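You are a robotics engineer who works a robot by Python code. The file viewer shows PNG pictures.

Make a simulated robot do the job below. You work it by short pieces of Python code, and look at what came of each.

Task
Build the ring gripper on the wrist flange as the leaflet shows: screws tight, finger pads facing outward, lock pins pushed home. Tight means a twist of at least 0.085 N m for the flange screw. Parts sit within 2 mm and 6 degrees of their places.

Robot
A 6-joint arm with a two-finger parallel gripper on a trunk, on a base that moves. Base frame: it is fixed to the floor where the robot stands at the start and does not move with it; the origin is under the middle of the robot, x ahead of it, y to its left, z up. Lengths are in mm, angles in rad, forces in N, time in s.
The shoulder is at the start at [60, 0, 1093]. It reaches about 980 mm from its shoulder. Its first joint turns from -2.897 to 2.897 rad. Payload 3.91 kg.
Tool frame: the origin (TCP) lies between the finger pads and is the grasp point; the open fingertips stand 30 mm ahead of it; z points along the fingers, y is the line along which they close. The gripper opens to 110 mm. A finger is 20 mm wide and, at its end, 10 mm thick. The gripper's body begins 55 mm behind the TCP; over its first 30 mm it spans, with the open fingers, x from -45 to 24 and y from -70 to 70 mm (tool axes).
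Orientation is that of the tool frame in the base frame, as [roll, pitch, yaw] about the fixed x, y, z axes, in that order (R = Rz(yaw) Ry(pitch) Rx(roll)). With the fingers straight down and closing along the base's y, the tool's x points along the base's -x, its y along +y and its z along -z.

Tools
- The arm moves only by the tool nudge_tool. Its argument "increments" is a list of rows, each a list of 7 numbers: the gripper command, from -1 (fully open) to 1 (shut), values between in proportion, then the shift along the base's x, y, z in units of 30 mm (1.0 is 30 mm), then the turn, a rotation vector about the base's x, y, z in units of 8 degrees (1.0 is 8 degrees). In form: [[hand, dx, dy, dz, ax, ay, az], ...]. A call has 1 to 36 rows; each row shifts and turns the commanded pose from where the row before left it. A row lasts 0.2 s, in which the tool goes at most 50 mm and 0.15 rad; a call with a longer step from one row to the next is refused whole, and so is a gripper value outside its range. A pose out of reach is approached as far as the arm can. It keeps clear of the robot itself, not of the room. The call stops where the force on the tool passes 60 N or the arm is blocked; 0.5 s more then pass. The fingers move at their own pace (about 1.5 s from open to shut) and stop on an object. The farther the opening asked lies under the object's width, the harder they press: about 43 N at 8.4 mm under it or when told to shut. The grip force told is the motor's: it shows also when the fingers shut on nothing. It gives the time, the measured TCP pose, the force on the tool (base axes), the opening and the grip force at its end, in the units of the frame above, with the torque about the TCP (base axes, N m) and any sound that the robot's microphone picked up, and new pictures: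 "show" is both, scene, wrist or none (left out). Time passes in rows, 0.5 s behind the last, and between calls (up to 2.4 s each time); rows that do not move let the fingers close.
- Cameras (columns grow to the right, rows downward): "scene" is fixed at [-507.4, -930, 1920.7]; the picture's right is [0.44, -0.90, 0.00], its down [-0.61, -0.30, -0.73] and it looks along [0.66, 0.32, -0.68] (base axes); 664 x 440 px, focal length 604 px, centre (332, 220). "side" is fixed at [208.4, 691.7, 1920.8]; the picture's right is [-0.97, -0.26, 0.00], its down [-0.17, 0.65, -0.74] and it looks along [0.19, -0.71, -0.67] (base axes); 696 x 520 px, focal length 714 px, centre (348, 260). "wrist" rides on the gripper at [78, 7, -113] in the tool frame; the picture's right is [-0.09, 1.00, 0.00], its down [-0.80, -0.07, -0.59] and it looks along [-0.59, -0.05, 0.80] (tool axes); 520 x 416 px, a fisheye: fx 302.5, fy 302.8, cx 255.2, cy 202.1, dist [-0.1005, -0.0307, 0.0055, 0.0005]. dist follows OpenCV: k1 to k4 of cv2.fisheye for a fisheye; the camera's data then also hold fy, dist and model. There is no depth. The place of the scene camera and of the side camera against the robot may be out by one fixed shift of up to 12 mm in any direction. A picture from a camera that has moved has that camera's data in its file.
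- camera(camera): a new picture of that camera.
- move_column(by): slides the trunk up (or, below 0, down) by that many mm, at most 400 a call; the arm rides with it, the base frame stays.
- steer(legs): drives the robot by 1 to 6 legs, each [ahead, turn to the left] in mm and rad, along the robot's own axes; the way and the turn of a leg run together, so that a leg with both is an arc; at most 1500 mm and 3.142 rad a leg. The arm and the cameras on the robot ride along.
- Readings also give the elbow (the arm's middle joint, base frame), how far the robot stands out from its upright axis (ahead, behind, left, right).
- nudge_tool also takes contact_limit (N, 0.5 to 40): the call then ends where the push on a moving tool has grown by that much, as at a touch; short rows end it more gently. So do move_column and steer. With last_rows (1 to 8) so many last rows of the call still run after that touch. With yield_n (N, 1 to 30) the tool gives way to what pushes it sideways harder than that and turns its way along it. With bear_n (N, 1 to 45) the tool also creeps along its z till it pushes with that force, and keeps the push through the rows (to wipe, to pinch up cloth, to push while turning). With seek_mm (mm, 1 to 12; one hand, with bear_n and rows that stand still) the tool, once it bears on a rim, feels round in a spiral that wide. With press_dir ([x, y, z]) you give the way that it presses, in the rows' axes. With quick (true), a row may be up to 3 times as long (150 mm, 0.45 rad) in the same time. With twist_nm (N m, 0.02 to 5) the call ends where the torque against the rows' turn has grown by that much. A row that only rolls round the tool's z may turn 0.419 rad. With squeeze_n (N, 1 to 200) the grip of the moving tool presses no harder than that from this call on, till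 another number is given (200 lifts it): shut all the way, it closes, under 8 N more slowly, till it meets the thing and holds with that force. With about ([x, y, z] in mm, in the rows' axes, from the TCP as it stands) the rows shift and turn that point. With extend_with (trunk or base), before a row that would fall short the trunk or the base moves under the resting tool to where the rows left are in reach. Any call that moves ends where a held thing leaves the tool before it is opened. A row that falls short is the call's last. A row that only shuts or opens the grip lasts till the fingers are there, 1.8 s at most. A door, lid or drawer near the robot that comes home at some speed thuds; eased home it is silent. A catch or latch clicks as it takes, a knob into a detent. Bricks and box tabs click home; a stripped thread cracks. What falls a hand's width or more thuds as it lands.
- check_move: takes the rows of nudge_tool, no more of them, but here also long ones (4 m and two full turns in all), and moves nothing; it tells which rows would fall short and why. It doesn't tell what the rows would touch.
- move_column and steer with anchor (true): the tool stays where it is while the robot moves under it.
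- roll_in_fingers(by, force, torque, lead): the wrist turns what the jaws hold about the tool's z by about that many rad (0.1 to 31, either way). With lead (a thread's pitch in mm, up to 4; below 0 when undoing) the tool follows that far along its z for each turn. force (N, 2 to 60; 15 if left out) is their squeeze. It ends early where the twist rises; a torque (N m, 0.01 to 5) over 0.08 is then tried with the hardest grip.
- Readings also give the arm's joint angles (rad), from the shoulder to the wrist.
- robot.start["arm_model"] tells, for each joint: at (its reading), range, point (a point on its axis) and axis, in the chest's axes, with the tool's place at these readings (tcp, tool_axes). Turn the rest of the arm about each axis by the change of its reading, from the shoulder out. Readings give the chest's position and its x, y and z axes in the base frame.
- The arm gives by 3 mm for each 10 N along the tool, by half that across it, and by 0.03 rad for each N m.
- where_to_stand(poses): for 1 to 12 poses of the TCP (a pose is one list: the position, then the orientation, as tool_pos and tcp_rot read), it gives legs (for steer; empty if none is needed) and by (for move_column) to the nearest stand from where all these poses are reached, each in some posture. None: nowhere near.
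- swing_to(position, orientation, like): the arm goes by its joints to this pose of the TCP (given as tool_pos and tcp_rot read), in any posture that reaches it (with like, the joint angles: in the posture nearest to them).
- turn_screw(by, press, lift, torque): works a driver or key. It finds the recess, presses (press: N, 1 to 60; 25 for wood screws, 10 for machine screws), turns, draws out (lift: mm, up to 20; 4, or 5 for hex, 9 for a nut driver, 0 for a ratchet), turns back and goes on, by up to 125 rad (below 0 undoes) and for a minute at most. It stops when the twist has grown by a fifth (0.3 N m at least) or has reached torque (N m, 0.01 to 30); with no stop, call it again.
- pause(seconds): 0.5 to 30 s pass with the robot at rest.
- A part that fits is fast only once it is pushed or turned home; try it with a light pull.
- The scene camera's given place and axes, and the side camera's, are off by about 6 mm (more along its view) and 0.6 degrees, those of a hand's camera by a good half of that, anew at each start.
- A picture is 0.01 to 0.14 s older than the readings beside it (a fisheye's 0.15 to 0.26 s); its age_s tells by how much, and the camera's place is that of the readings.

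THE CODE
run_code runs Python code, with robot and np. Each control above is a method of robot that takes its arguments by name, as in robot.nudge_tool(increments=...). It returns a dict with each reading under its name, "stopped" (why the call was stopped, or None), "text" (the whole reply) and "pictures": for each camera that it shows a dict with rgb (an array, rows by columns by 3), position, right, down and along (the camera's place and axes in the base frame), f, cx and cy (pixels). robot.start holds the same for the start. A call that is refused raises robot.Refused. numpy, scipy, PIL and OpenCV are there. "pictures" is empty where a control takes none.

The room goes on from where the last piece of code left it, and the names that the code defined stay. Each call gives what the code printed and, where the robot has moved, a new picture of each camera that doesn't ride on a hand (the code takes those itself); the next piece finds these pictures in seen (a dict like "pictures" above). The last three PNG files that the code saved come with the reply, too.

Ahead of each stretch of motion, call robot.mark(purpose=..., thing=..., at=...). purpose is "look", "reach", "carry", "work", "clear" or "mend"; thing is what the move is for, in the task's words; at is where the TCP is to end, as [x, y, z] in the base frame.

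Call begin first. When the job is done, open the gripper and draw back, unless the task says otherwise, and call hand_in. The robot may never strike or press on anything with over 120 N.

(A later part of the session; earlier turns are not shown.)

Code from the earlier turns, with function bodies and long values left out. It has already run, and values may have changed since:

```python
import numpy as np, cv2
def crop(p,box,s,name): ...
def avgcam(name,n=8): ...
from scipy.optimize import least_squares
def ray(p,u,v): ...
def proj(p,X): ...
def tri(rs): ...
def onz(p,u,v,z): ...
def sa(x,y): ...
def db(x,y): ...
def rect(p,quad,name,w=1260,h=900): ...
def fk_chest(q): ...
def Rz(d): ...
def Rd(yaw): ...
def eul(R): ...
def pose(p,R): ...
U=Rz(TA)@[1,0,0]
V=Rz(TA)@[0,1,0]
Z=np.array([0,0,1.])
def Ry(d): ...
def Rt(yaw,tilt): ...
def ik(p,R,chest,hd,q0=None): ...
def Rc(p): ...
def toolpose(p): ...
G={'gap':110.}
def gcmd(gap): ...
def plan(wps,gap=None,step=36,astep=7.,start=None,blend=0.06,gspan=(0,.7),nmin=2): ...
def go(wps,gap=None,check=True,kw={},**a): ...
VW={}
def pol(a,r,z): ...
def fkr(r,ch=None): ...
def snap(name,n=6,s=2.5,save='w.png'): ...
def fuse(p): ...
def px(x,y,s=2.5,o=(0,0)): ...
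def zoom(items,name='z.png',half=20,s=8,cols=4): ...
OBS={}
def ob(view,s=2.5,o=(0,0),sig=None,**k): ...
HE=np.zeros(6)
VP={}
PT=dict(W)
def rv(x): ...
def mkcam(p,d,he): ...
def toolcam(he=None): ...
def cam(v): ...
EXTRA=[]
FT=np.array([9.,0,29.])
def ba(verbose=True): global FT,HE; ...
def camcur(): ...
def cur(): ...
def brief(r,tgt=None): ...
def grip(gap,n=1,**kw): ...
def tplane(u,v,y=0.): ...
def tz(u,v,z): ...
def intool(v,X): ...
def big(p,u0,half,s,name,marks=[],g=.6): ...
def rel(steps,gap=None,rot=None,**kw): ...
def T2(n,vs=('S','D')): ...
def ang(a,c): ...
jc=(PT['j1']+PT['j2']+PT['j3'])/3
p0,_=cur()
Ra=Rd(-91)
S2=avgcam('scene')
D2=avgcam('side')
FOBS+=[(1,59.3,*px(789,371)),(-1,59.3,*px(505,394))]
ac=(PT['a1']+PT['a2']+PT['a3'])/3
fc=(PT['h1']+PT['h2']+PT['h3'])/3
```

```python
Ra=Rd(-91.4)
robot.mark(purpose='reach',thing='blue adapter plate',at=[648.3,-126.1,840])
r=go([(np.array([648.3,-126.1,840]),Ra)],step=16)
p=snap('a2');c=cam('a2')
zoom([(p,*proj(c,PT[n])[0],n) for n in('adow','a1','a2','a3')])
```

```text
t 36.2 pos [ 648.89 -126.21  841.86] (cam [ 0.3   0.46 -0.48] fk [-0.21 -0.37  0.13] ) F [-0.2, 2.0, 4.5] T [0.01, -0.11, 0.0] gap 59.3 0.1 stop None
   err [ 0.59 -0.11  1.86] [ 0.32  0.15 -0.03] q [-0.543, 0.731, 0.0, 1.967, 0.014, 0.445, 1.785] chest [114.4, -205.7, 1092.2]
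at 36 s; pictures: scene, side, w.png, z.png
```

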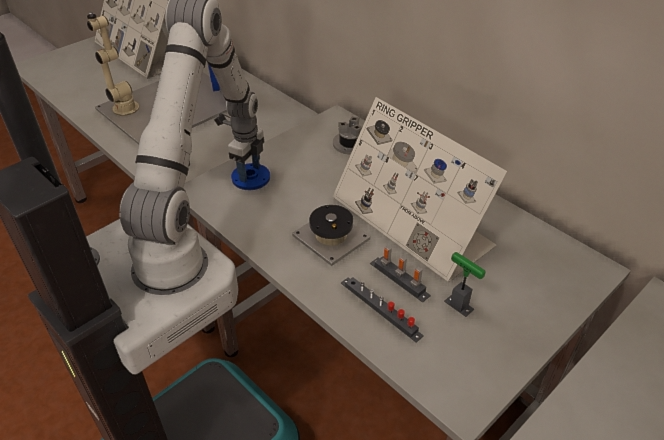

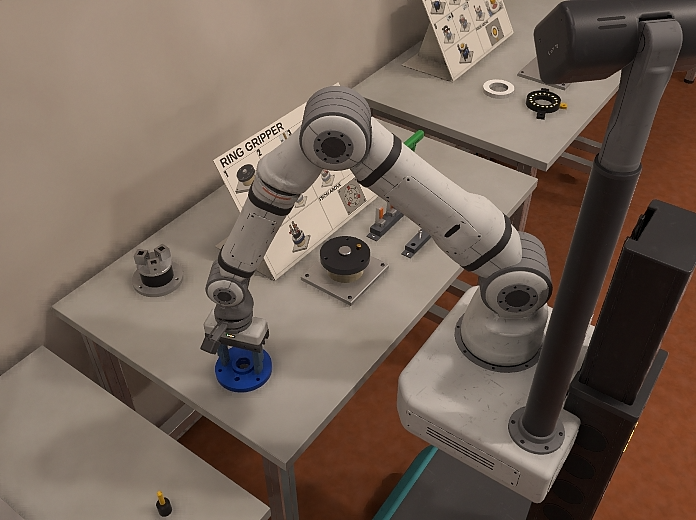

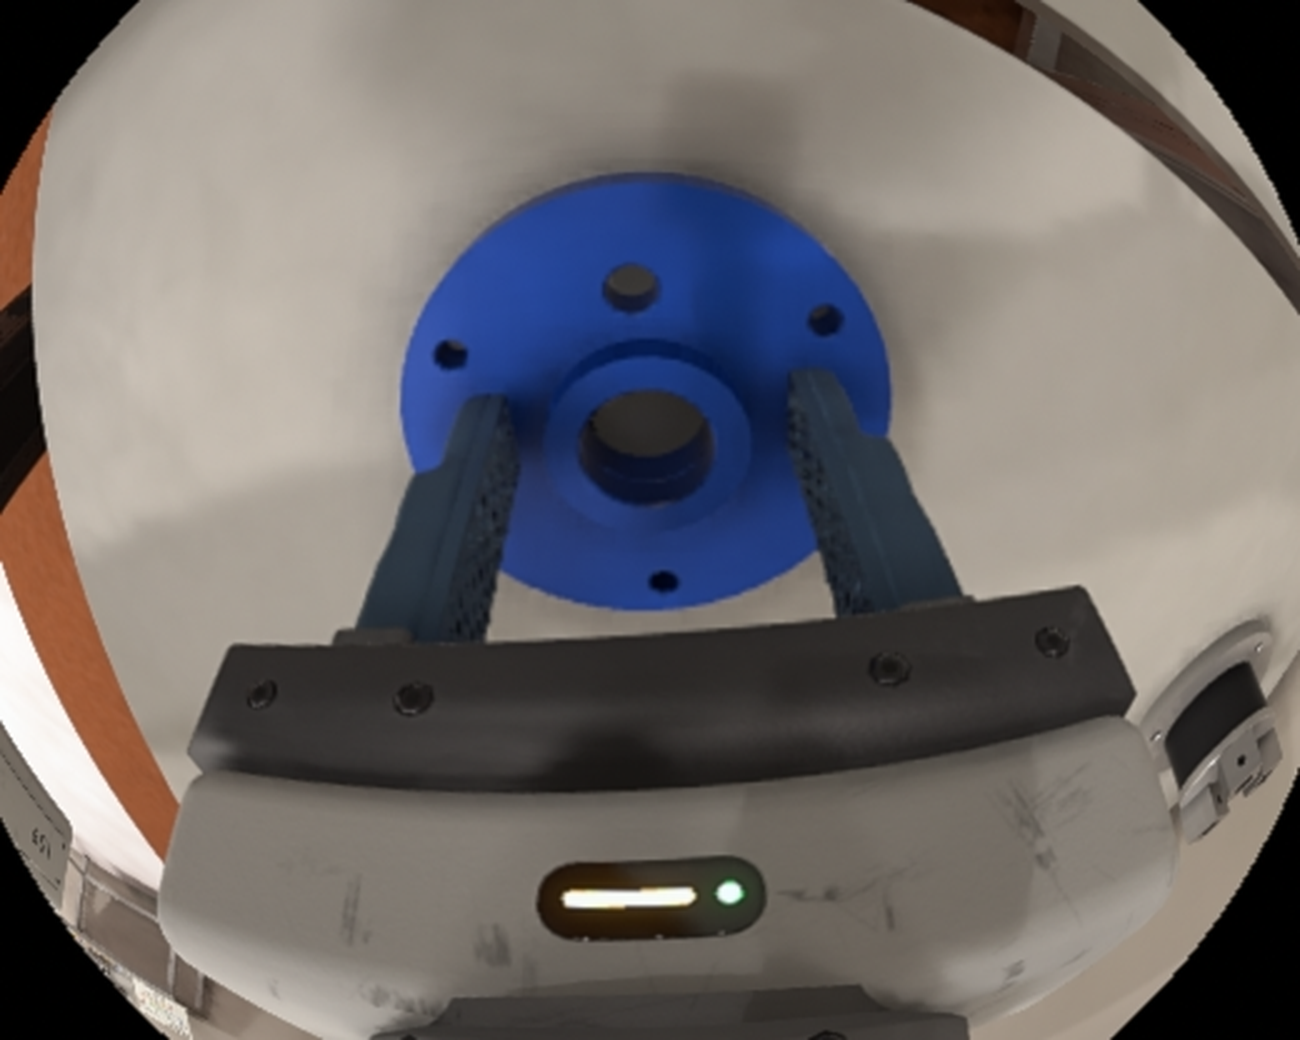

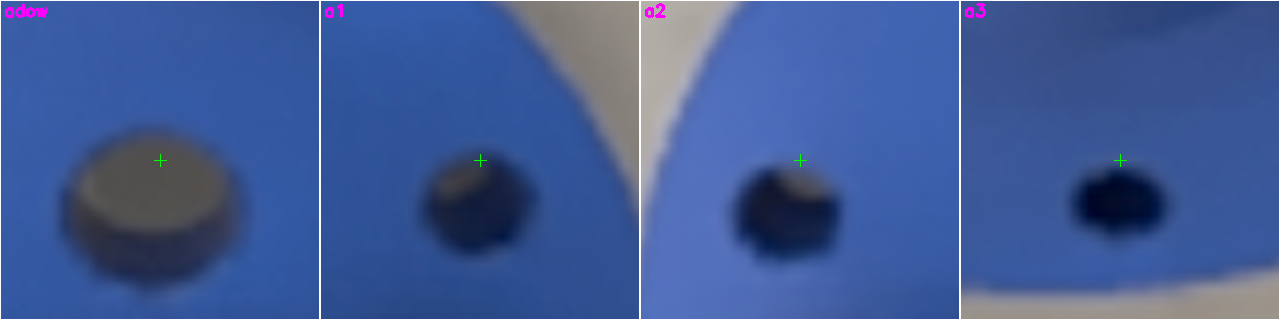

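```python
def shift(a,b,box):
    A=cv2.cvtColor(a['rgb'],cv2.COLOR_RGB2GRAY)[box[1]:box[3],box[0]:box[2]].astype(np.float32);B=cv2.cvtColor(b['rgb'],cv2.COLOR_RGB2GRAY)[box[1]:box[3],box[0]:box[2]].astype(np.float32)
    return np.round(cv2.phaseCorrelate(A,B,cv2.createHanningWindow(A.shape[::-1],cv2.CV_32F))[0],2)
print('d3->d4',shift(VW['d3'],VW['d4'],(215,40,290,110)))
for i in range(3):
    q=robot.camera(camera='wrist')['pictures']['wrist'];print(q['age_s'],q['position'],shift(VW['a2'],q,(170,60,350,135)))
print(VW['a2']['position'],VW['a2']['age_s'])
zoom([(VW['d3'],250,70,'d3'),(VW['d4'],250,70,'d4'),(VW['a2'],252,114,'a2'),(q,252,114,'now')])
```

```text
d3->d4 [1.17 1.48]
0.226 [658.  -48.6 954.9] [-0.01  0.45]
0.226 [658.  -48.6 954.9] [-0.1   0.52]
0.226 [658.  -48.6 954.9] [-0.04  0.47]
[658.  -48.6 954.9] 0.226
at 36 s; pictures: z.png
```

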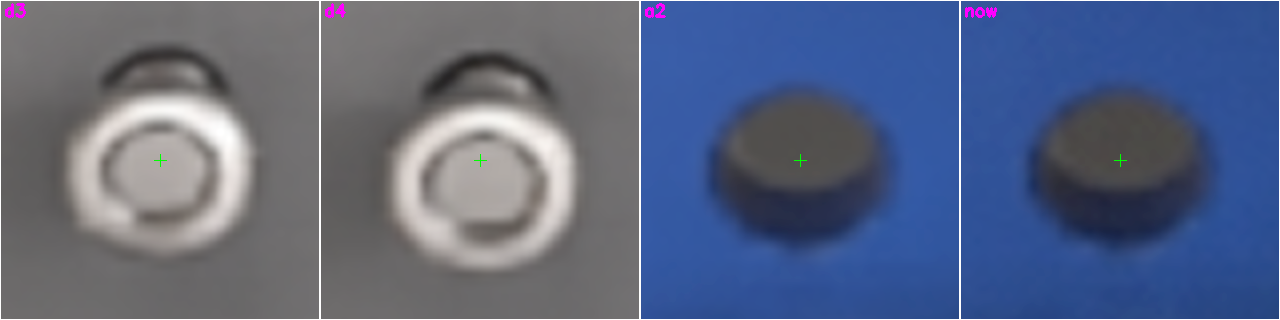

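```python
c=cam('a2')
for n,(x,y) in zip(('adow','a1','a2','a3'),[(151,208),(479-320,204),(787-640,213),(1119-960,204)]):
    u=proj(c,PT[n])[0]+(np.array([x,y])-160)/8;OBS[('a2',n)]=(u[0],u[1],.4)
VSIG=[.7,.15];TOUCH=[('a2','a1',30.,.4)];FS=1.
def ba(verbose=True,fsig=1e-4):
    global HE,FT,FS
    views=sorted({v for v,n in OBS});names=sorted({n for v,n in OBS if sum(m==n for _,m in OBS)>1})
    for n in names:
        if n not in PT: PT[n]=tri([ray(cam(v),*OBS[(v,m)][:2]) for v,m in OBS if m==n])[0]
    by={v:[(names.index(n),OBS[(w,n)]) for w,n in OBS if w==v and n in names] for v in views}
    nv=len(views)
    def f(x,rep=False):
        fs=x[-1];x=x[:-1]
        he=x[:6];ft=x[6:9];P=x[9+6*nv:].reshape(-1,3);res=[he[:3]/3,he[3:]/.3,(ft-[9.7,1,29.7])/[.5,.7,.5],[fs/fsig/100]];cs={}
        for i,v in enumerate(views):
            d=x[9+6*i:15+6*i];c=mkcam(VW[v],d,he);cs[v]=c
            if 'tp' in c: c['f']*=1+fs/100;c['fy']*=1+fs/100
            res+=[d[:3]/VSIG[0],d[3:]/VSIG[1]] if 'tp' in c else [d[:3]/9,d[3:]/.5]
            if not by[v]: continue
            ii=[a for a,_ in by[v]];o=np.array([b for _,b in by[v]]);e=proj(c,P[ii])-o[:,:2];res.append((e/o[:,2:]).ravel())
            if rep: print(v,d,'rms %.2f'%np.sqrt((e**2).mean()),[(names[a],ee.round(1).tolist()) for a,ee in zip(ii,e) if np.abs(ee).max()>1.])
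        tc=toolcam(he);tc['f']*=1+fs/100;tc['fy']*=1+fs/100
        for sgn,gap,u,v in FOBS:
            e=proj(tc,[ft[0],sgn*(gap/2+ft[1]),ft[2]])[0]-[u,v];res.append(e/.5)
            if rep and np.abs(e).max()>.7: print('finger',sgn,gap,e)
        Pd=dict(zip(names,P))
        for g in EXTRA: res.append(np.atleast_1d(g(Pd)))
        for v,n,z,sg in TOUCH: res.append([(cs[v]['tp'][2]-Pd[n][2]-z)/sg])
        return np.concatenate(res)
    x0=np.r_[HE,FT,np.concatenate([VP.get(v,np.zeros(6)) for v in views]),np.concatenate([PT[n] for n in names]),0]
    s=least_squares(f,x0,loss='soft_l1',f_scale=2.5,x_scale='jac',max_nfev=40);x=s.x;HE=x[:6];FT=x[6:9]
    sd=np.sqrt(np.diag(np.linalg.inv(s.jac.T@s.jac)))
    for i,v in enumerate(views): VP[v]=x[9+6*i:15+6*i]
    for i,n in enumerate(names): PT[n]=x[9+6*nv+3*i:][:3]
    f(x,True);print('HE',HE,sd[:6],'FT',FT,'fs%',x[-1],sd[-1],'cost',s.cost)
    for i,n in enumerate(names):
        if verbose is True or (verbose and n in verbose): print(n,PT[n],sd[9+6*nv+3*i:][:3])
ba(['ahub','boss'],fsig=.02)
ba(['ahub','adow','dowel','s1','dowelhole','boss','r1','h1','h2','h3'])
print(intool('a2',PT['ahub']),intool('d7',PT['dowelhole']))
uS=proj(cam('S'),PT['dowelhole'])[0].round();uD=proj(cam('D'),PT['dowelhole'])[0].round()
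big(S2,uS,10,30,'a.png',proj(cam('S'),[PT['dowelhole']+k*Z for k in(0,4,8,12)]));big(D2,uD,10,30,'b.png',proj(cam('D'),[PT['dowelhole']+k*Z for k in(0,4,8,12)]))
```

```text
D [-3.45  0.56  2.61  0.18 -0.22  0.17] rms 0.18 []
S [  7.06  -9.97 -15.68  -0.07  -0.29  -0.22] rms 0.13 []
a1 [-0.27 -0.79  0.42 -0.05  0.03  0.1 ] rms 0.18 []
a2 [ 0.31  1.33 -1.3   0.01 -0.03 -0.08] rms 0.09 []
d1 [ 0.44  0.11 -0.63  0.19  0.03 -0.17] rms 0.32 []
d2 [ 0.98  0.97  0.9   0.11 -0.11 -0.36] rms 0.27 []
d3 [-0.5  -0.55  0.56 -0.06 -0.08  0.23] rms 0.21 []
d5 [-1.75 -0.7   0.17 -0.15  0.1   0.03] rms 0.28 []
d6 [ 0.18  0.02  0.03  0.   -0.01 -0.01] rms 0.04 []
d7 [ 0.12  0.07  0.07  0.   -0.   -0.  ] rms 0.04 []
leaf [ 0.06 -0.17 -0.32 -0.02 -0.    0.06] rms 0.29 []
HE [ 5.52 -1.54 -0.45 -0.05 -0.37  0.4 ] [0.74 0.51 0.85 0.15 0.16 0.12] FT [ 9.8   1.19 29.47] fs% -0.25838089105859186 0.27903692057137197 cost 55.5954420396473
ahub [ 648.03 -126.96  818.62] [0.51 0.71 0.98]
boss [ 525.93 -446.6   871.14] [0.41 0.46 0.89]
D [-3.73 -0.08  3.63  0.22 -0.21  0.19] rms 0.18 []
S [  7.1  -10.45 -16.32  -0.05  -0.31  -0.21] rms 0.13 []
a1 [-0.26 -0.8   0.43 -0.05  0.03  0.1 ] rms 0.18 []
a2 [ 0.3   1.3  -1.36  0.01 -0.03 -0.08] rms 0.10 []
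d1 [ 0.43  0.14 -0.58  0.2   0.03 -0.16] rms 0.32 []
d2 [ 0.98  0.96  0.98  0.11 -0.11 -0.36] rms 0.27 []
d3 [-0.46 -0.56  0.52 -0.06 -0.08  0.22] rms 0.21 []
d5 [-1.76 -0.72  0.18 -0.16  0.09  0.03] rms 0.27 []
d6 [ 0.18 -0.01  0.01  0.   -0.01 -0.01] rms 0.04 []
d7 [ 0.13  0.03  0.04  0.   -0.   -0.  ] rms 0.03 []
leaf [ 0.04 -0.07 -0.33  0.01  0.    0.05] rms 0.28 []
HE [ 5.74 -1.39 -0.99 -0.02 -0.31  0.43] [0.7  0.49 0.62 0.15 0.15 0.11] FT [ 9.85  1.22 29.47] fs% -0.00032639582340223403 0.009995107103135928 cost 56.019138235076916
adow [648.77 -93.58 810.34] [0.53 0.72 0.8 ]
ahub [ 648.01 -126.93  818.56] [0.51 0.71 0.98]
boss [ 525.97 -446.64  870.98] [0.41 0.46 0.88]
dowel [ 393.69 -569.07  826.49] [0.49 0.59 1.02]
dowelhole [ 500.17 -467.95  864.7 ] [0.5  0.55 0.71]
h1 [ 482.59 -430.15  864.69] [0.42 0.48 0.71]
h2 [ 533.39 -492.44  864.7 ] [0.45 0.48 0.71]
h3 [ 561.95 -417.31  864.7 ] [0.47 0.53 0.71]
r1 [ 400.94 -548.07  801.94] [0.53 0.6  0.99]
s1 [ 382.65 -597.18  836.37] [0.5  0.58 1.  ]
[-2.18 -1.07 21.92] [-2.29  0.38 30.79]
at 36 s; pictures: a.png, b.png
```

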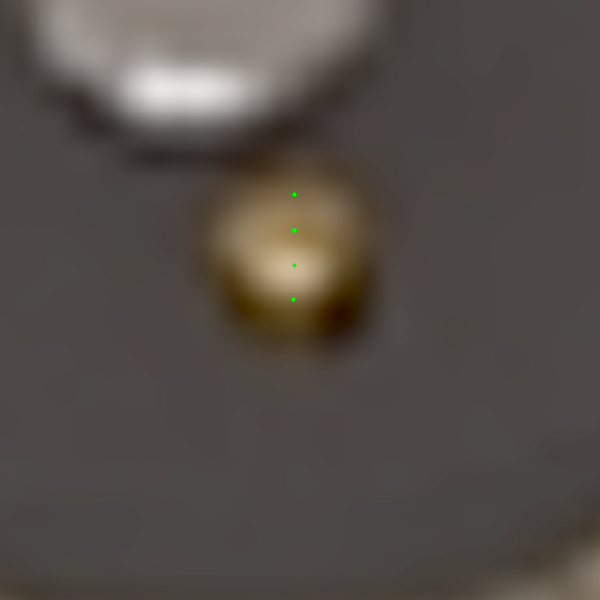

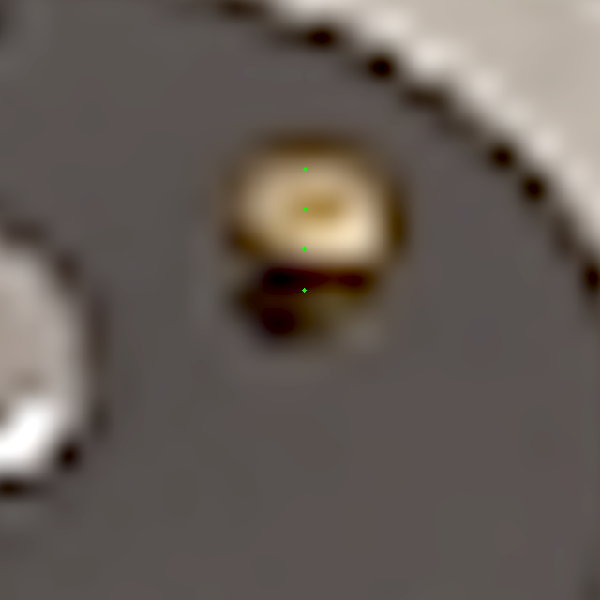

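```python
def go(wps,gap=None,check=True,kw={},hold=2,**a):
    rows,g1=plan(wps,gap,**a);rows+=[[gcmd(g1),0,0,0,0,0,0]]*hold
    for i in range(0,len(rows),36):
        if check:
            c=robot.check_move(increments=rows[i:i+36])
            if c['text']!=G['ok']: print('CHECK:',c['text']);raise RuntimeError('check')
        r=robot.nudge_tool(increments=rows[i:i+36],**kw)
        if r['stopped']: break
    G['gap']=g1;brief(r,wps[-1]);return r
d=Ra@[-2,-0.7,0]+[0,0,2.2]
r=robot.nudge_tool(increments=[[gcmd(52)]+(d/30).tolist()+[0,0,0],[1,0,0,0,0,0,0]]);G['gap']=0;brief(r)
p=snap('a3')
```

```text
t 37.9 pos [ 648.55 -127.41  842.5 ] (cam [ 0.86  0.61 -0.35] fk [-0.01 -0.92 -0.05] ) F [0.6, 0.2, 0.7] T [0.05, -0.04, -0.03] gap 43.5 43.1 stop None
at 38 s; pictures: scene, side, w.png
```

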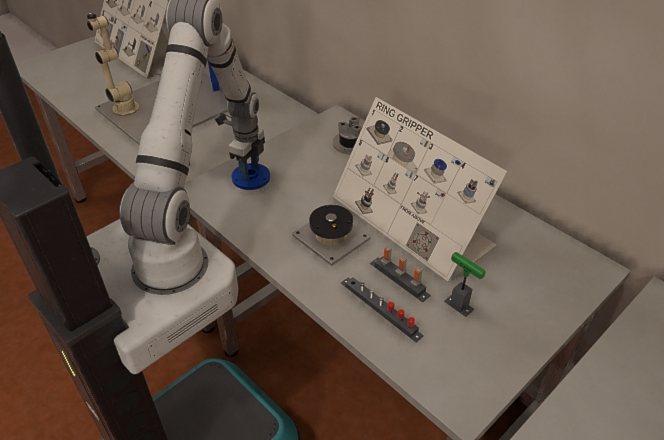

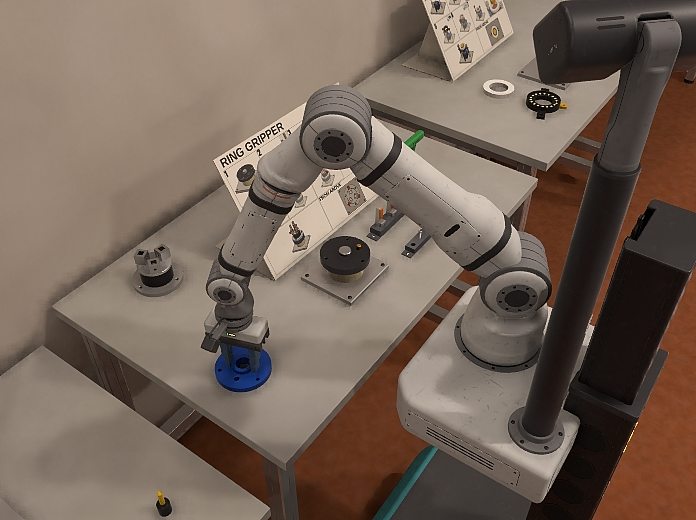

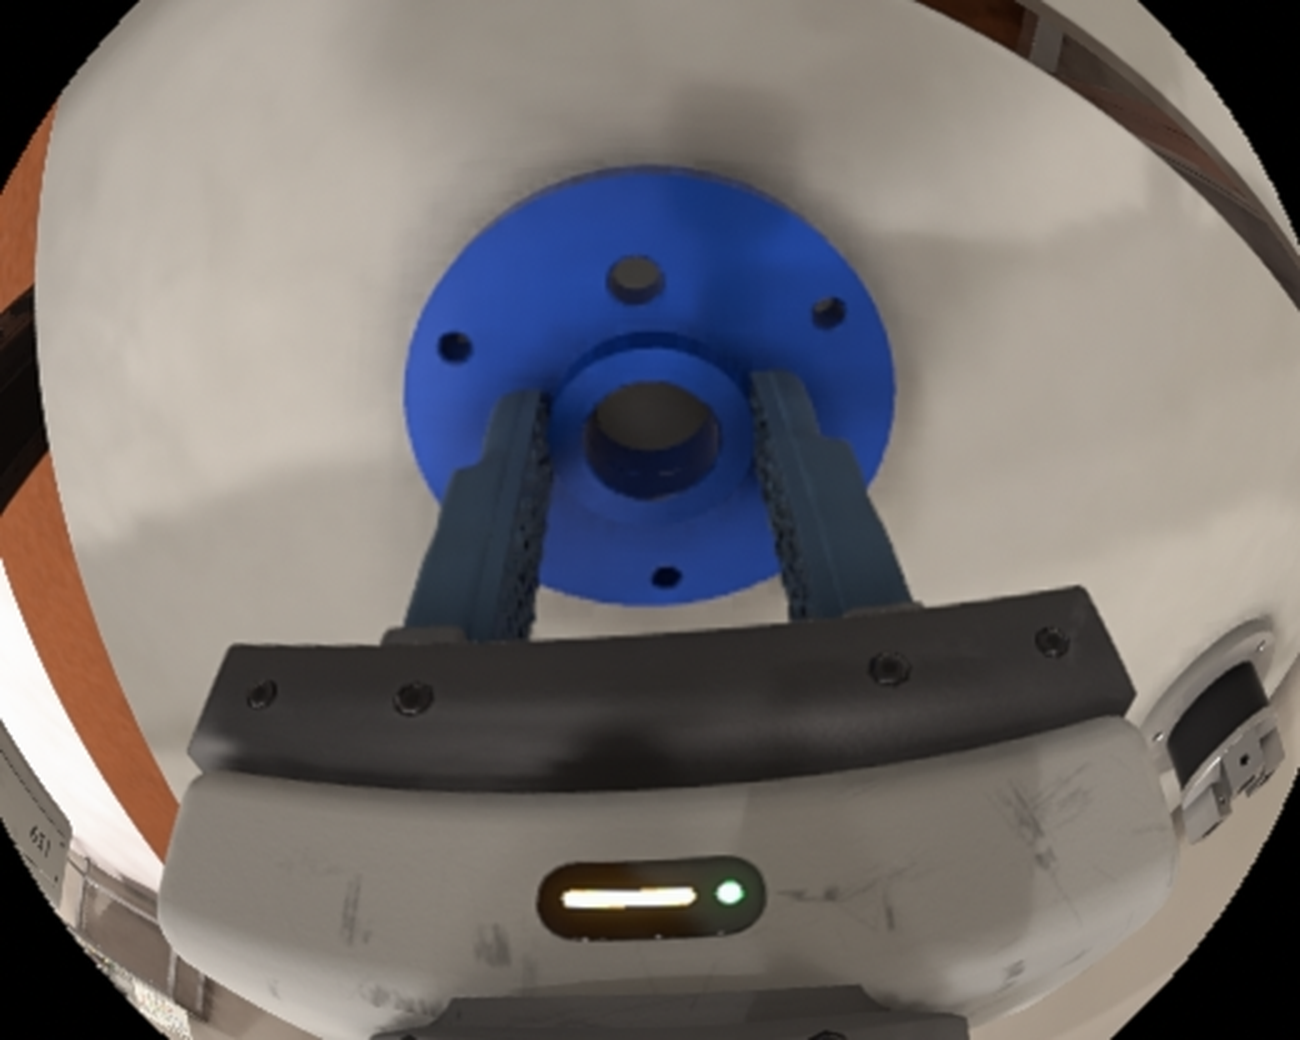

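```python
def pnp(model,uv,x0,c=None,fixtilt=False):
    c=toolcam() if c is None else c;model=np.array(model,float)
    def f(x): return np.r_[(proj(c,model@rv(x[3:]).T+x[:3])-uv).ravel()/.4,x[3:5]/(.01 if fixtilt else 3)]
    s=least_squares(f,x0);return s.x,np.abs(s.fun[:-2]*.4).max()
def pl(r,a,z=0): return [r*np.cos(np.radians(a)),r*np.sin(np.radians(a)),z]
AMOD=[pl(33.6,0),pl(46.6,60),pl(46.6,-60),pl(46.6,180)]
x,e=pnp(AMOD,np.array([px(636,280),px(828,313),px(455,347),px(666.5,577)]),[0,0,30,0,0,0],fixtilt=True);print(x,e)
fc=(PT['h1']+PT['h2']+PT['h3'])/3;print(fc,[ang(PT[n],fc) for n in('dowelhole','h1','h2','h3')])
Rp=Rd(39.2+x[5])
tg=fc-Rp@[x[0],x[1],0];tg[2]=927
robot.mark(purpose='carry',thing='blue adapter plate',at=[tg[0],tg[1],906])
p0,_=cur()
r=go([(p0+[0,0,40],None),(np.array([625,-175,935]),Rd(-65)),(np.array([545,-395,950]),Rd(22)),(tg,Rp)],astep=7.5)
p=snap('a4')
S2=avgcam('scene');D2=avgcam('side')
def fx(X,half=30,s=9,name='z.png'):
    global S2,D2
    S2=avgcam('scene');D2=avgcam('side');zoom([(S2,*proj(cam('S'),X)[0],'S'),(D2,*proj(cam('D'),X)[0],'D')],half=half,s=s,name=name)
fx(fc+10*Z,36)
```

```text
[-1.31 -0.14 31.63  0.   -0.   -0.19] 0.5457276855030102
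[ 525.98 -446.63  864.7 ] [(np.float64(-140.4), np.float64(33.5)), (np.float64(159.2), np.float64(46.4)), (np.float64(-80.8), np.float64(46.4)), (np.float64(39.2), np.float64(46.4))]
t 42.6 pos [ 523.58 -450.27  924.87] (cam [ 0.17 -0.2   0.24] fk [ 0.4   0.23 -0.37] ) F [0.2, 0.1, -2.8] T [0.02, 0.02, 0.0] gap 43.5 42.7 stop None
   err [-1.29 -2.93 -2.13] [ 0.39 -0.16  0.15] q [0.23, 0.449, 0.0, 2.192, 0.017, 0.503, -1.269] chest [114.8, -205.6, 1092.0]
    {'mean force': [-0.41, 0.02, -3.2]}
at 43 s; pictures: scene, side, w.png, z.png
```

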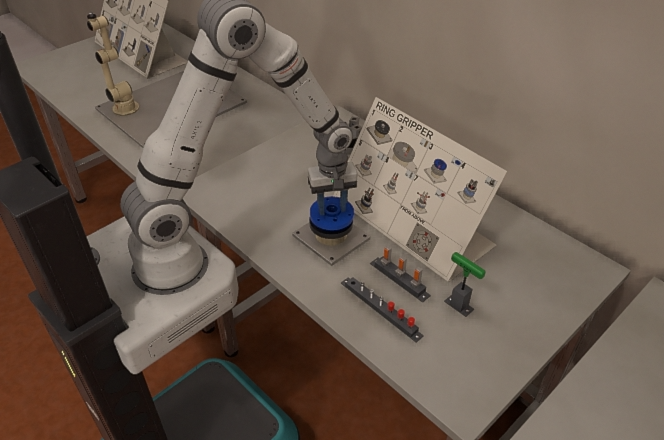

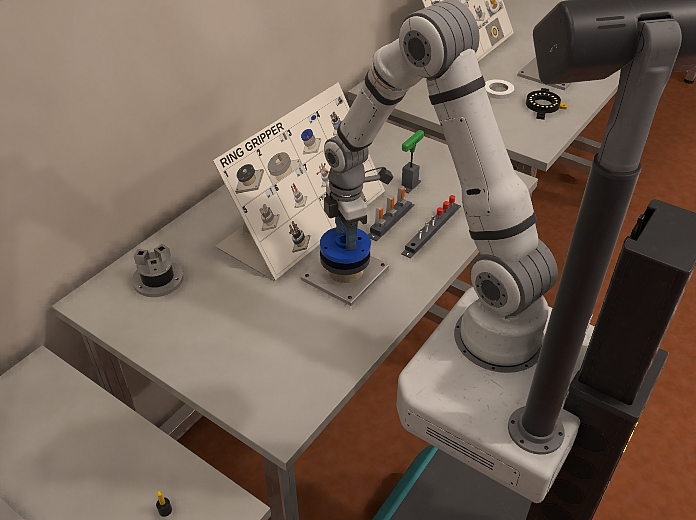

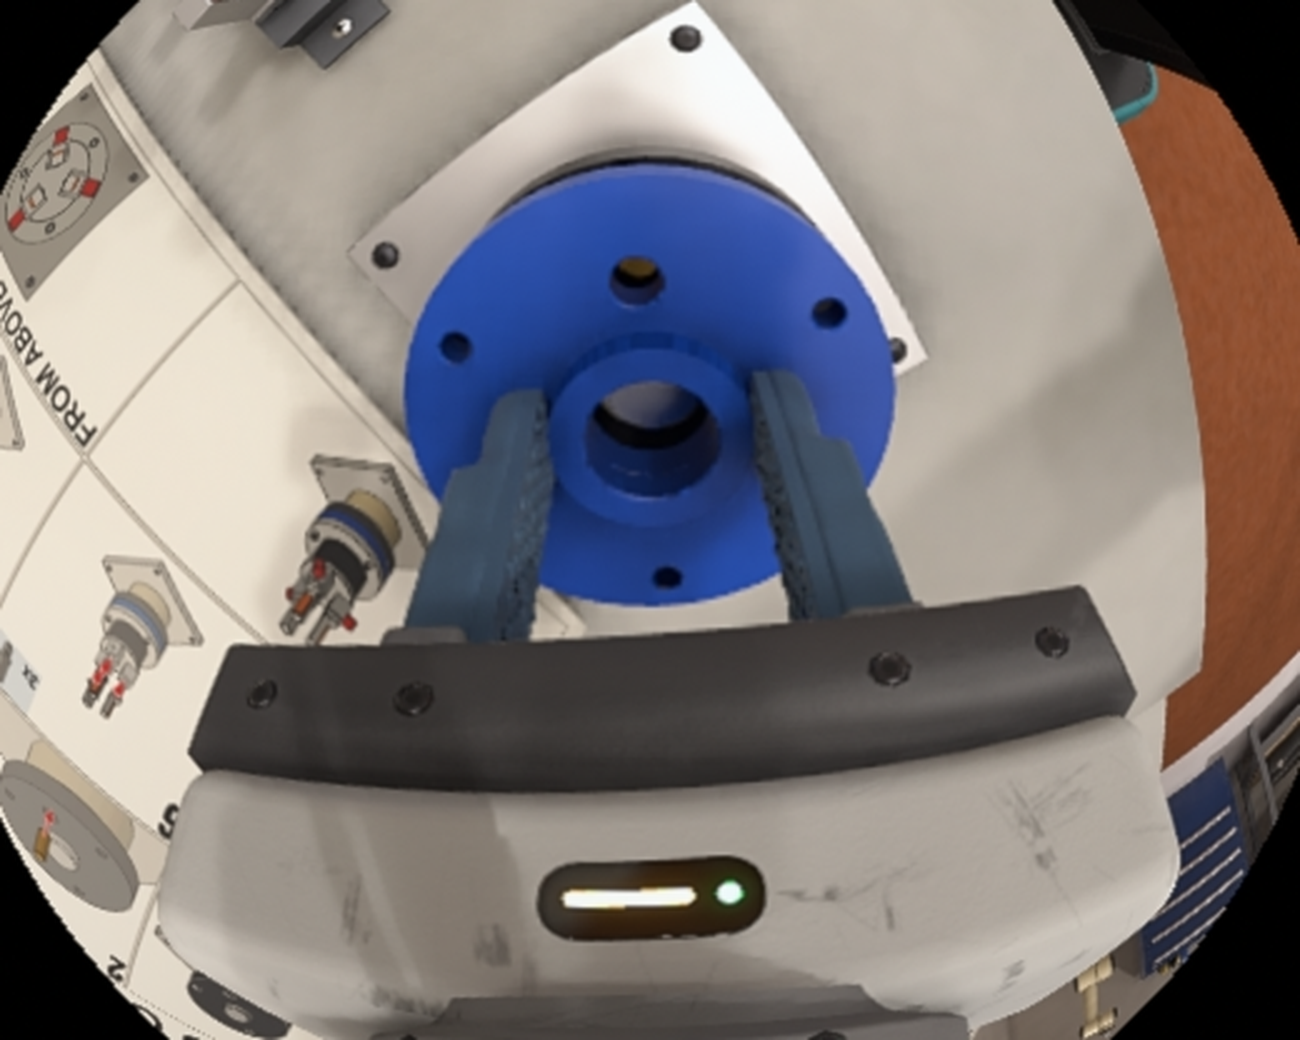

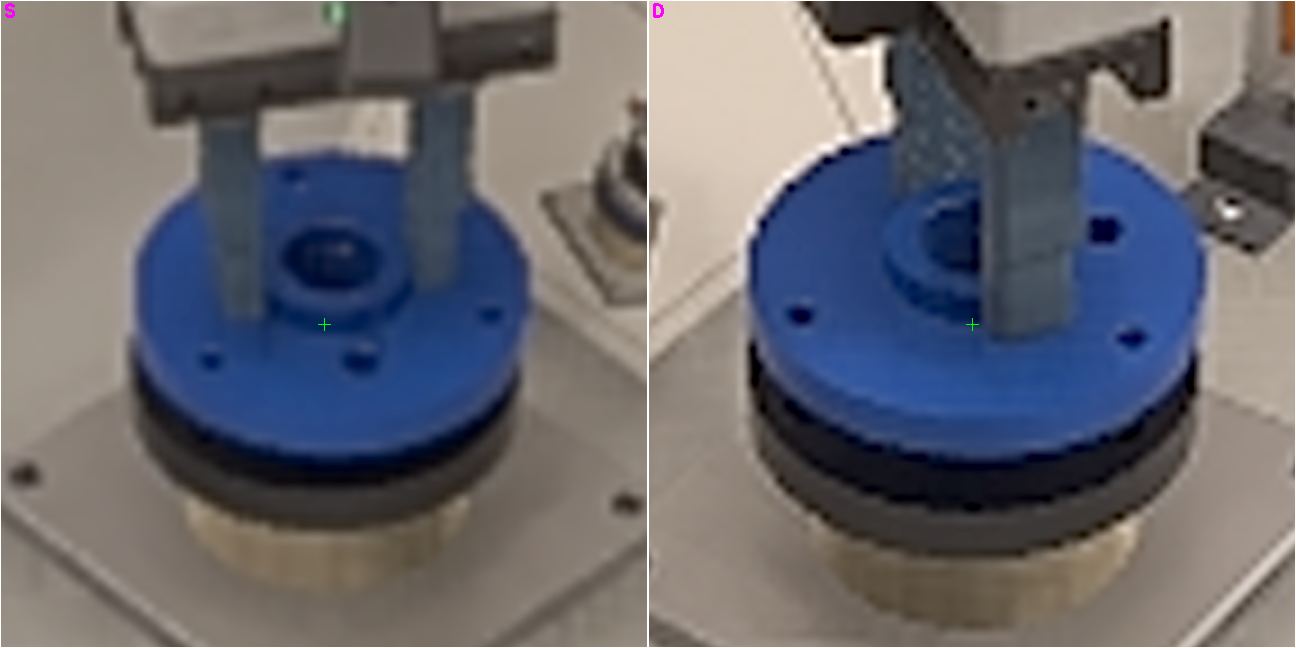

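```python
import inspect
LOOSE={'leaf','d1','d2','d3','d5','a1','a2'}
from scipy.sparse import lil_matrix
def ba(verbose=True,show=None):
    global HE,FT
    views=sorted({v for v,n in OBS});names=sorted({n for v,n in OBS if sum(m==n for _,m in OBS)>1})
    for n in names:
        if n not in PT: PT[n]=tri([ray(cam(v),*OBS[(v,m)][:2]) for v,m in OBS if m==n])[0]
    by={v:[(names.index(n),OBS[(w,n)]) for w,n in OBS if w==v and n in names] for v in views}
    nv=len(views);cache={}
    def f(x,rep=False):
        he=x[:6];ft=x[6:9];P=x[9+6*nv:].reshape(-1,3);res=[he[:3]/3,he[3:]/.3,(ft-[9.7,1,29.7])/[.5,.7,.5]];cs={}
        for i,v in enumerate(views):
            d=x[9+6*i:15+6*i];key=(v,d.tobytes(),he.tobytes())
            if key not in cache: cache[key]=mkcam(VW[v],d,he)
            c=cs[v]=cache[key]
            k=1.8 if v in LOOSE else 1
            res+=[d[:3]/(.5*k),d[3:]/(.1*k)] if 'tp' in c else [d[:3]/9,d[3:]/.5]
            if not by[v]: continue
            ii=[a for a,_ in by[v]];o=np.array([b for _,b in by[v]]);e=proj(c,P[ii])-o[:,:2];res.append((e/o[:,2:]).ravel())
            bad=[(names[a],ee.round(1).tolist()) for a,ee in zip(ii,e) if np.abs(ee).max()>1.] if rep else 0
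            if rep and (show is None or v in show or bad): print(v,d,'rms %.2f'%np.sqrt((e**2).mean()),bad)
        tc=toolcam(he);F=np.array(FOBS)
        res.append(((proj(tc,np.stack([0*F[:,0]+ft[0],F[:,0]*(F[:,1]/2+ft[1]),0*F[:,0]+ft[2]],1))-F[:,2:])/.5).ravel())
        Pd=dict(zip(names,P))
        for g in EXTRA: res.append(np.atleast_1d(g(Pd)))
        for v,n,z,sg in TOUCH: res.append([(cs[v]['tp'][2]-Pd[n][2]-z)/sg])
        return np.concatenate(res)
    x0=np.r_[HE,FT,np.concatenate([VP.get(v,np.zeros(6)) for v in views]),np.concatenate([PT[n] for n in names])]
    s=least_squares(f,x0,loss='soft_l1',f_scale=2.5,x_scale='jac',max_nfev=15,ftol=1e-5);x=s.x;HE=x[:6];FT=x[6:9]
    sd=np.sqrt(np.diag(np.linalg.inv(s.jac.T@s.jac)))
    for i,v in enumerate(views): VP[v]=x[9+6*i:15+6*i]
    for i,n in enumerate(names): PT[n]=x[9+6*nv+3*i:][:3]
    f(x,True);print('HE',HE,sd[:6],'FT',FT,'cost',s.cost)
    for i,n in enumerate(names):
        if verbose is True or (verbose and n in verbose): print(n,PT[n],sd[9+6*nv+3*i:][:3])
ob('a4',b2=(686,38),b3=(385,256),b1=(895,351),r2=(342,27),BL=(134,177),BR=(88,96),TL=(30,282),mb=(240,282),fc=(86,458))
TOUCH.append(('d7','h1',30.,.4))
EXTRA.append(lambda P:np.array([P['h1'][2]-865.6,P['a1'][2]-811.9])/.6)
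ba(['boss','dowelhole','s1'])
x,e=pnp(AMOD,np.array([px(637,281),px(829,313),px(456,347.5),px(667.5,577.5)]),[0,0,30,0,0,0],fixtilt=True);print(x,e)
fc=(PT['h1']+PT['h2']+PT['h3'])/3;print(fc,[ang(PT[n],fc) for n in('dowelhole','h1','h2','h3')])
print(intool('a4',fc),intool('a4',PT['dowelhole']))
c=cam('a4');print('adapter centre',c['tp']+c['tR']@(x[:3]+[0,0,10]))
th=np.linspace(0,360,24,endpoint=False)
big(VW['a4'],np.array([258,135]),50,10,'a.png',proj(c,[PT['dowelhole']+pl(4.2,a,8) for a in th]+[PT['boss']+pl(12,a,0) for a in th]))
```

```text
D [-2.3  -1.43  4.37  0.24 -0.16  0.17] rms 0.17 []
S [  8.62 -10.75 -16.89  -0.01  -0.29  -0.21] rms 0.13 []
a1 [-0.38 -1.09  0.89 -0.06  0.04  0.13] rms 0.17 []
a2 [ 0.16  1.12 -0.6   0.   -0.03 -0.09] rms 0.09 []
a4 [ 0.39  0.65 -0.21  0.03 -0.03  0.01] rms 0.29 []
d1 [ 0.18 -0.16 -0.32  0.19  0.06 -0.2 ] rms 0.32 []
d2 [ 0.86  0.72  1.44  0.11 -0.12 -0.43] rms 0.27 []
d3 [-0.6  -0.79  1.04 -0.06 -0.09  0.21] rms 0.19 []
d5 [-2.07 -1.29  0.65 -0.21  0.13  0.02] rms 0.28 []
d6 [ 0.04 -0.06 -0.04 -0.   -0.   -0.  ] rms 0.04 []
d7 [ 0.   -0.01  0.02 -0.   -0.   -0.  ] rms 0.01 []
leaf [-0.09 -0.21 -0.44  0.    0.02  0.03] rms 0.28 []
HE [ 5.37 -1.29 -0.93  0.02 -0.33  0.45] [0.71 0.49 0.56 0.15 0.16 0.11] FT [ 9.53  1.18 29.34] cost 57.271288327094126
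boss [ 525.77 -447.03  871.75] [0.38 0.46 0.71]
dowelhole [ 499.97 -468.32  865.5 ] [0.49 0.55 0.39]
s1 [ 382.56 -597.19  837.34] [0.53 0.61 0.84]
[-1.84  0.08 31.6   0.   -0.   -0.25] 0.5980648785921971
[ 525.78 -447.03  865.5 ] [(np.float64(-140.5), np.float64(33.5)), (np.float64(159.1), np.float64(46.3)), (np.float64(-80.9), np.float64(46.3)), (np.float64(39.1), np.float64(46.3))]
[-2.62  0.65 59.18] [30.84  0.45 58.94]
adapter centre [ 525.48 -448.09  883.07]
at 43 s; pictures: a.png
```

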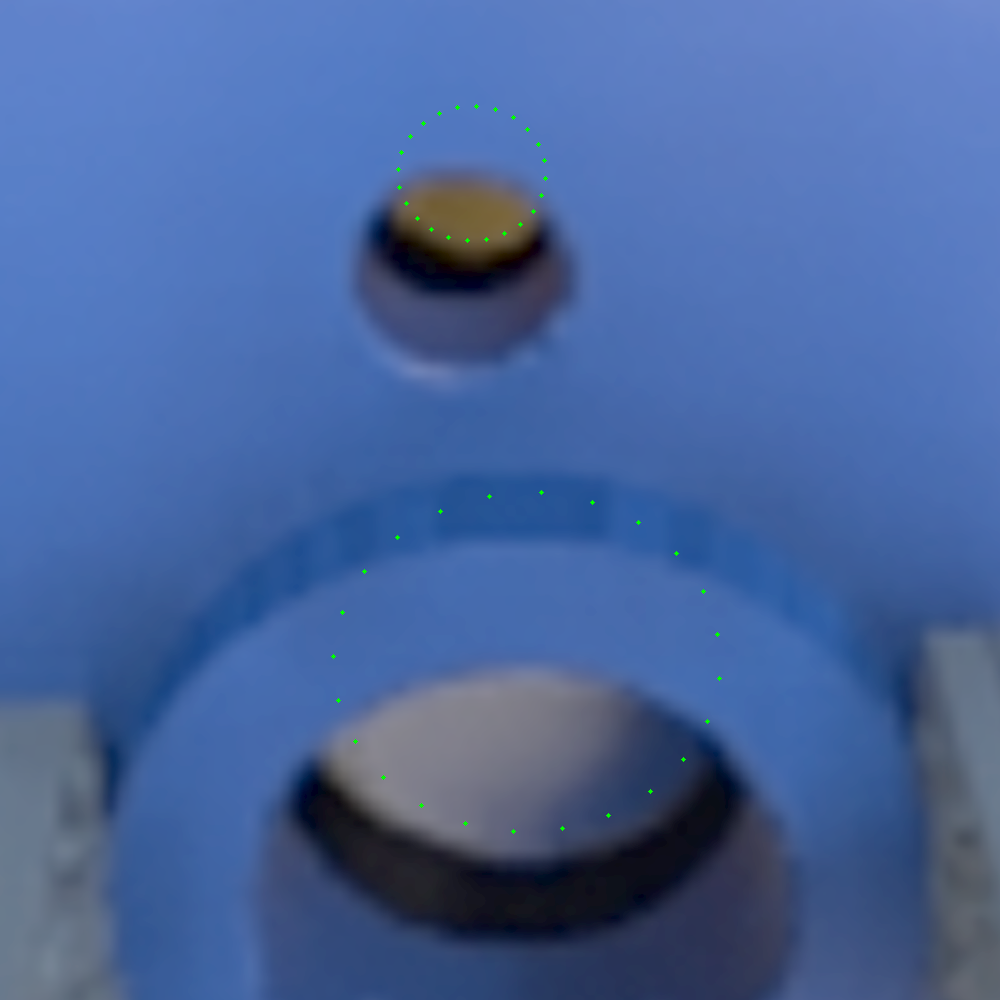

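```python
r=rel([[.7,1.5,-3]]+[[0,0,-4]]*2+[[0,0,-3]]*5,rot=[[-.3,.15,0]]+[[0,0,0]]*7,contact_limit=12)
p=snap('a5')
fx(fc+10*Z,36)
```

```text
t 44.9 pos [ 525.27 -447.51  908.49] (cam [-0.57 -0.1  -1.23] fk [-0.06  0.5   0.32] ) F [-1.6, 0.9, -2.2] T [0.03, 0.03, -0.06] gap 43.5 42.8 stop stopped in row 8: the force on the tool changed by as much as was asked; the commanded pose now lies on the row's line, as far along as the tool got
    {'stopped in row 8': "the force on the tool changed by as much as was asked; the commanded pose now lies on the row's line, as far along as the tool got"}
at 45 s; pictures: scene, side, w.png, z.png
```

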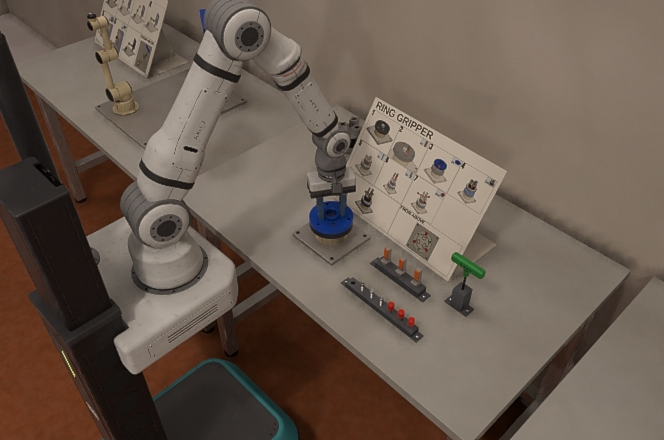

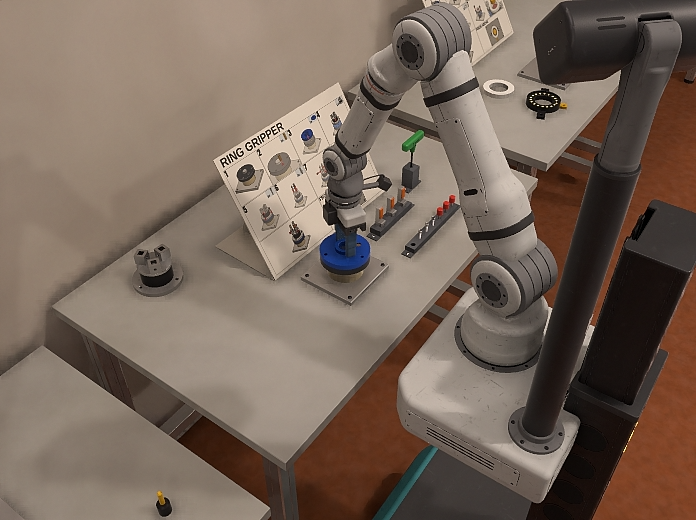

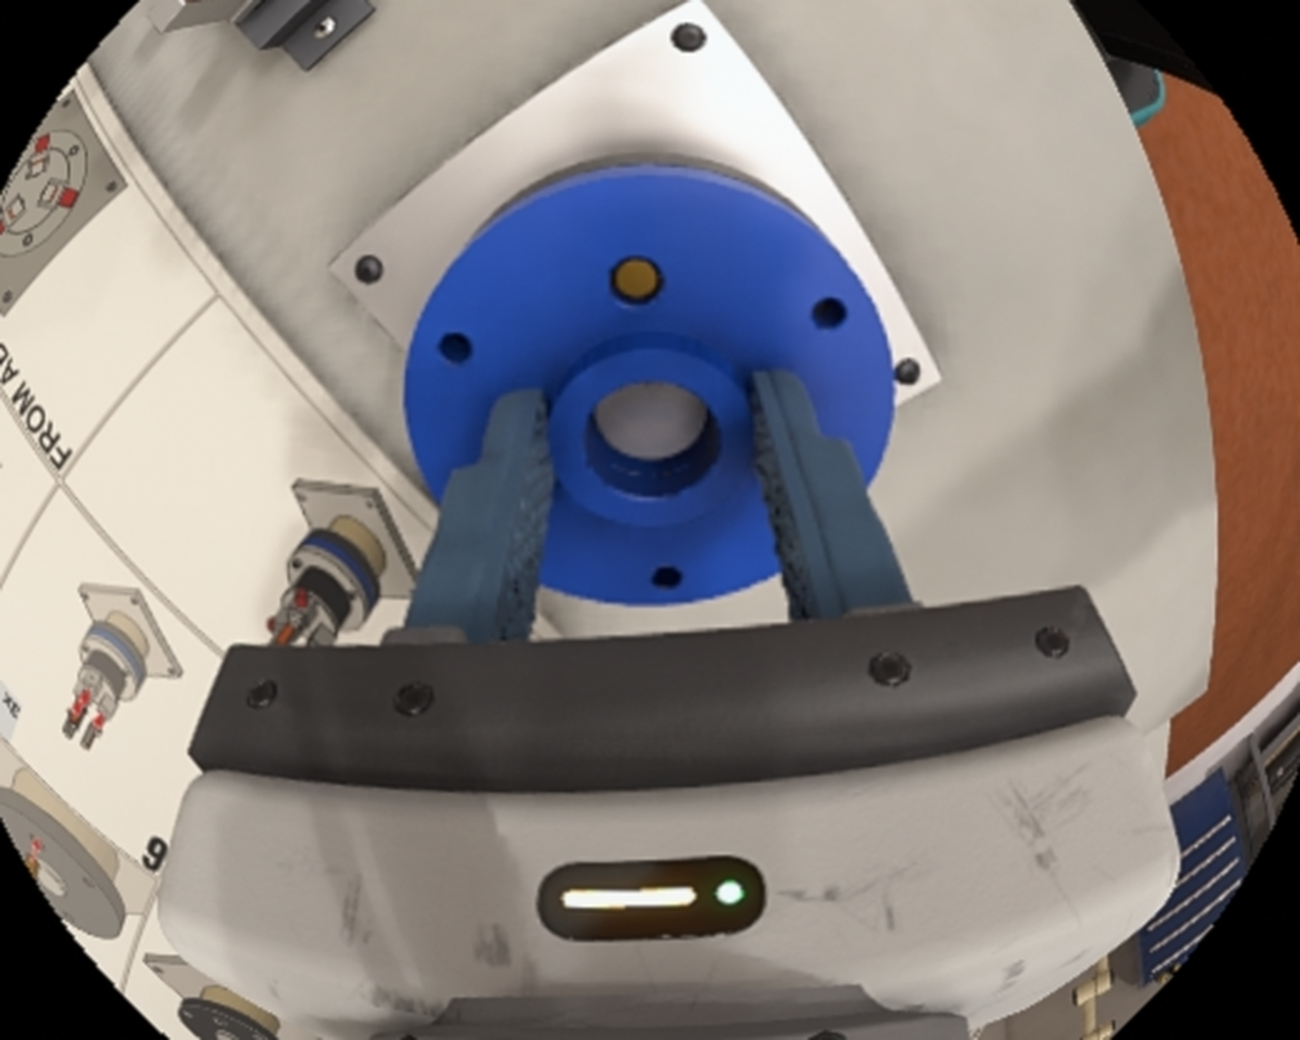

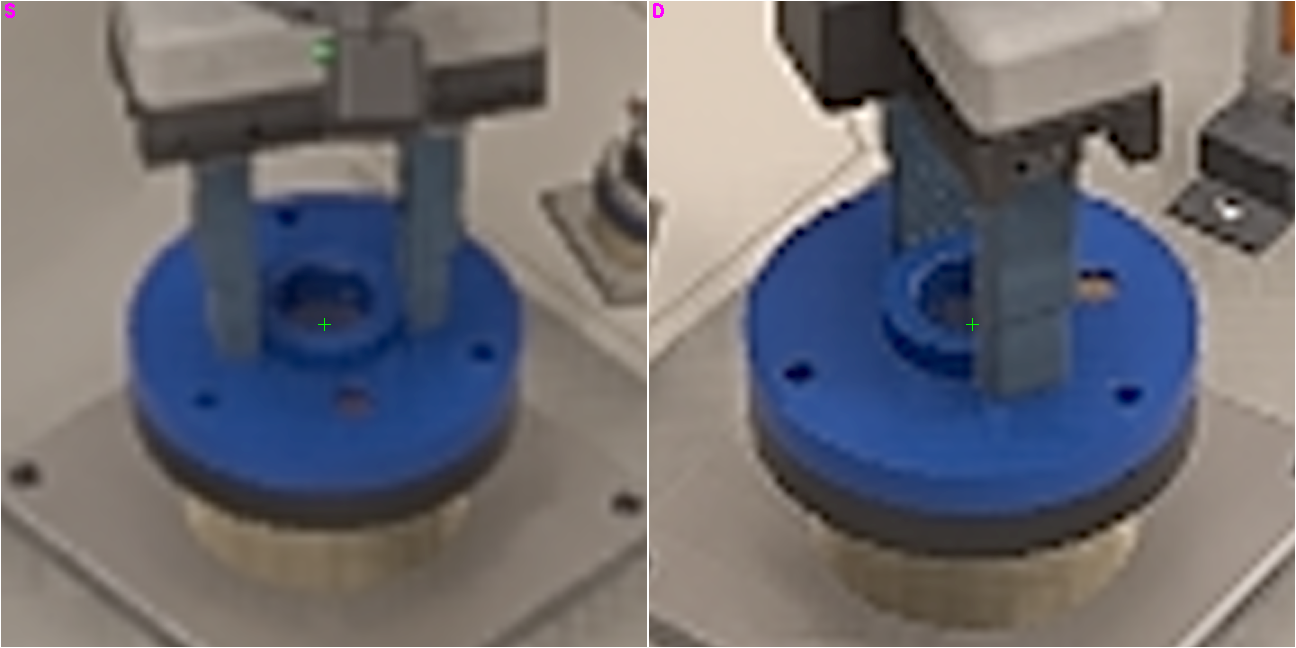

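```python
ob('a5',b2=(688,37),b3=(369,269),b1=(907,371),r2=(324,26),BL=(112,186),BR=(67,101),mb=(219,294),fc=(59,483))
ba(['boss'],show=['a5'])
for n in ['j1','j2','j3','g2']: print(n,PT[n])
jc=(PT['j1']+PT['j2']+PT['j3'])/3;print(jc,[ang(PT[n],jc) for n in('j1','j2','j3','g2')],jc@U,jc@V)
ch=np.array(G['r']['chest position']);HD=np.degrees(-.3407)
for t in (0,8,12):
    for z in(852,930): print(t,z,ik([jc[0],jc[1],z],Rt(4.5,t),ch,HD))
for nm,a,b in [('leafTL',(375.3,96.3),(212.5,160)),('leafTR',(506.5,171),(338,82)),('leafBL',(332.5,196),(275,280))]:
    X=tri([ray(cam('S'),*a),ray(cam('D'),*b)])[0];PT[nm]=X;print(nm,X,X@U,X@V)
print(PT['leafBR']@U,PT['leafBR']@V,fc@U,fc@V)
```

```text
a5 [-0.12  0.06 -0.3   0.05  0.02  0.08] rms 0.29 []
HE [ 5.41 -1.41 -0.88 -0.01 -0.35  0.41] [0.7  0.48 0.55 0.15 0.15 0.11] FT [ 9.54  1.17 29.35] cost 61.69747051638783
boss [ 525.81 -447.03  871.8 ] [0.37 0.44 0.71]
j1 [ 956.32 -317.78  876.85]
j2 [ 919.63 -343.34  875.97]
j3 [ 915.53 -297.84  876.68]
g2 [ 883.25 -322.16  811.61]
[ 930.5  -319.65  876.5 ] [(np.float64(4.2), np.float64(25.9)), (np.float64(-114.6), np.float64(26.1)), (np.float64(124.5), np.float64(26.5)), (np.float64(-177.0), np.float64(47.3))] 983.6013755295181 23.023649523415596
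0 852 (array([-0.22,  1.38,  0.  ,  0.48,  0.  ,  1.27, -0.2 ]), np.float64(3.7650233805416663e-13))
0 930 (array([-0.22,  1.29,  0.  ,  0.48,  0.  ,  1.38, -0.2 ]), np.float64(2.366452739253248e-13))
8 852 (array([-0.21,  1.23,  0.  ,  0.81,  0.04,  0.96, -0.23]), np.float64(2.1726800685311062e-13))
8 930 (array([-0.21,  1.13,  0.  ,  0.81,  0.03,  1.07, -0.22]), np.float64(4.0639516968469265e-12))
12 852 (array([-0.21,  1.19,  0.  ,  0.92,  0.06,  0.84, -0.25]), np.float64(7.877207908787379e-13))
12 930 (array([-0.21,  1.08,  0.  ,  0.92,  0.05,  0.94, -0.24]), np.float64(4.616119200503898e-13))
leafTL [ 810.44 -440.31 1065.09] 912.8609520848755 -131.79374930287486
leafTR [ 645.55 -829.65 1064.08] 893.2936146790327 -554.152859598992
leafBL [ 671.43 -381.96  803.96] 762.2426097119837 -125.29789110488447
742.4472356112628 -546.4951738139173 648.2130148772565 -236.85110140489164
at 45 s; pictures: none, as the robot has not moved
```

```python
robot.mark(purpose='clear',thing='blue adapter plate',at=[525,-447,945])
r=grip(56)
p0,_=cur()
def uv(u,v,z): return u*U+v*V+z*Z
Rb=Rt(4.5,8)
robot.mark(purpose='reach',thing='gripper body',at=[928,-320,853])
r=go([(p0+[0,0,35],None),(uv(680,-100,975),Rt(25,2)),(uv(790,10,965),Rt(12,5)),(np.array([921,-320.3,928]),Rb)],gap=96,gspan=(.15,.7))
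p=snap('b1')
crop(p,(170,70,350,250),7,'a.png')
```

```text
t 46.4 pos [ 525.75 -447.76  907.77] (cam [-0.58 -0.04 -1.03] fk [-0.07  0.38 -0.1 ] ) F [0.6, 0.1, 0.3] T [-0.01, -0.01, 0.0] gap 56.4 0.0 stop None
    {'mean force': [-0.19, 0.18, -0.35]}
t 50.4 pos [ 920.63 -319.43  925.89] (cam [-0.36  0.49 -1.08] fk [0.09 0.28 0.27] ) F [0.0, -0.3, -0.3] T [0.01, 0.0, -0.02] gap 96.3 0.1 stop None
   err [-0.37  0.87 -2.11] [ 0.14 -0.1  -0.28] q [-0.208, 1.094, 0.0, 0.887, 0.037, 1.023, -0.223] chest [114.6, -205.5, 1092.1]
    {'mean force': [0.33, -0.57, 0.26]}
at 50 s; pictures: scene, side, w.png, a.png
```

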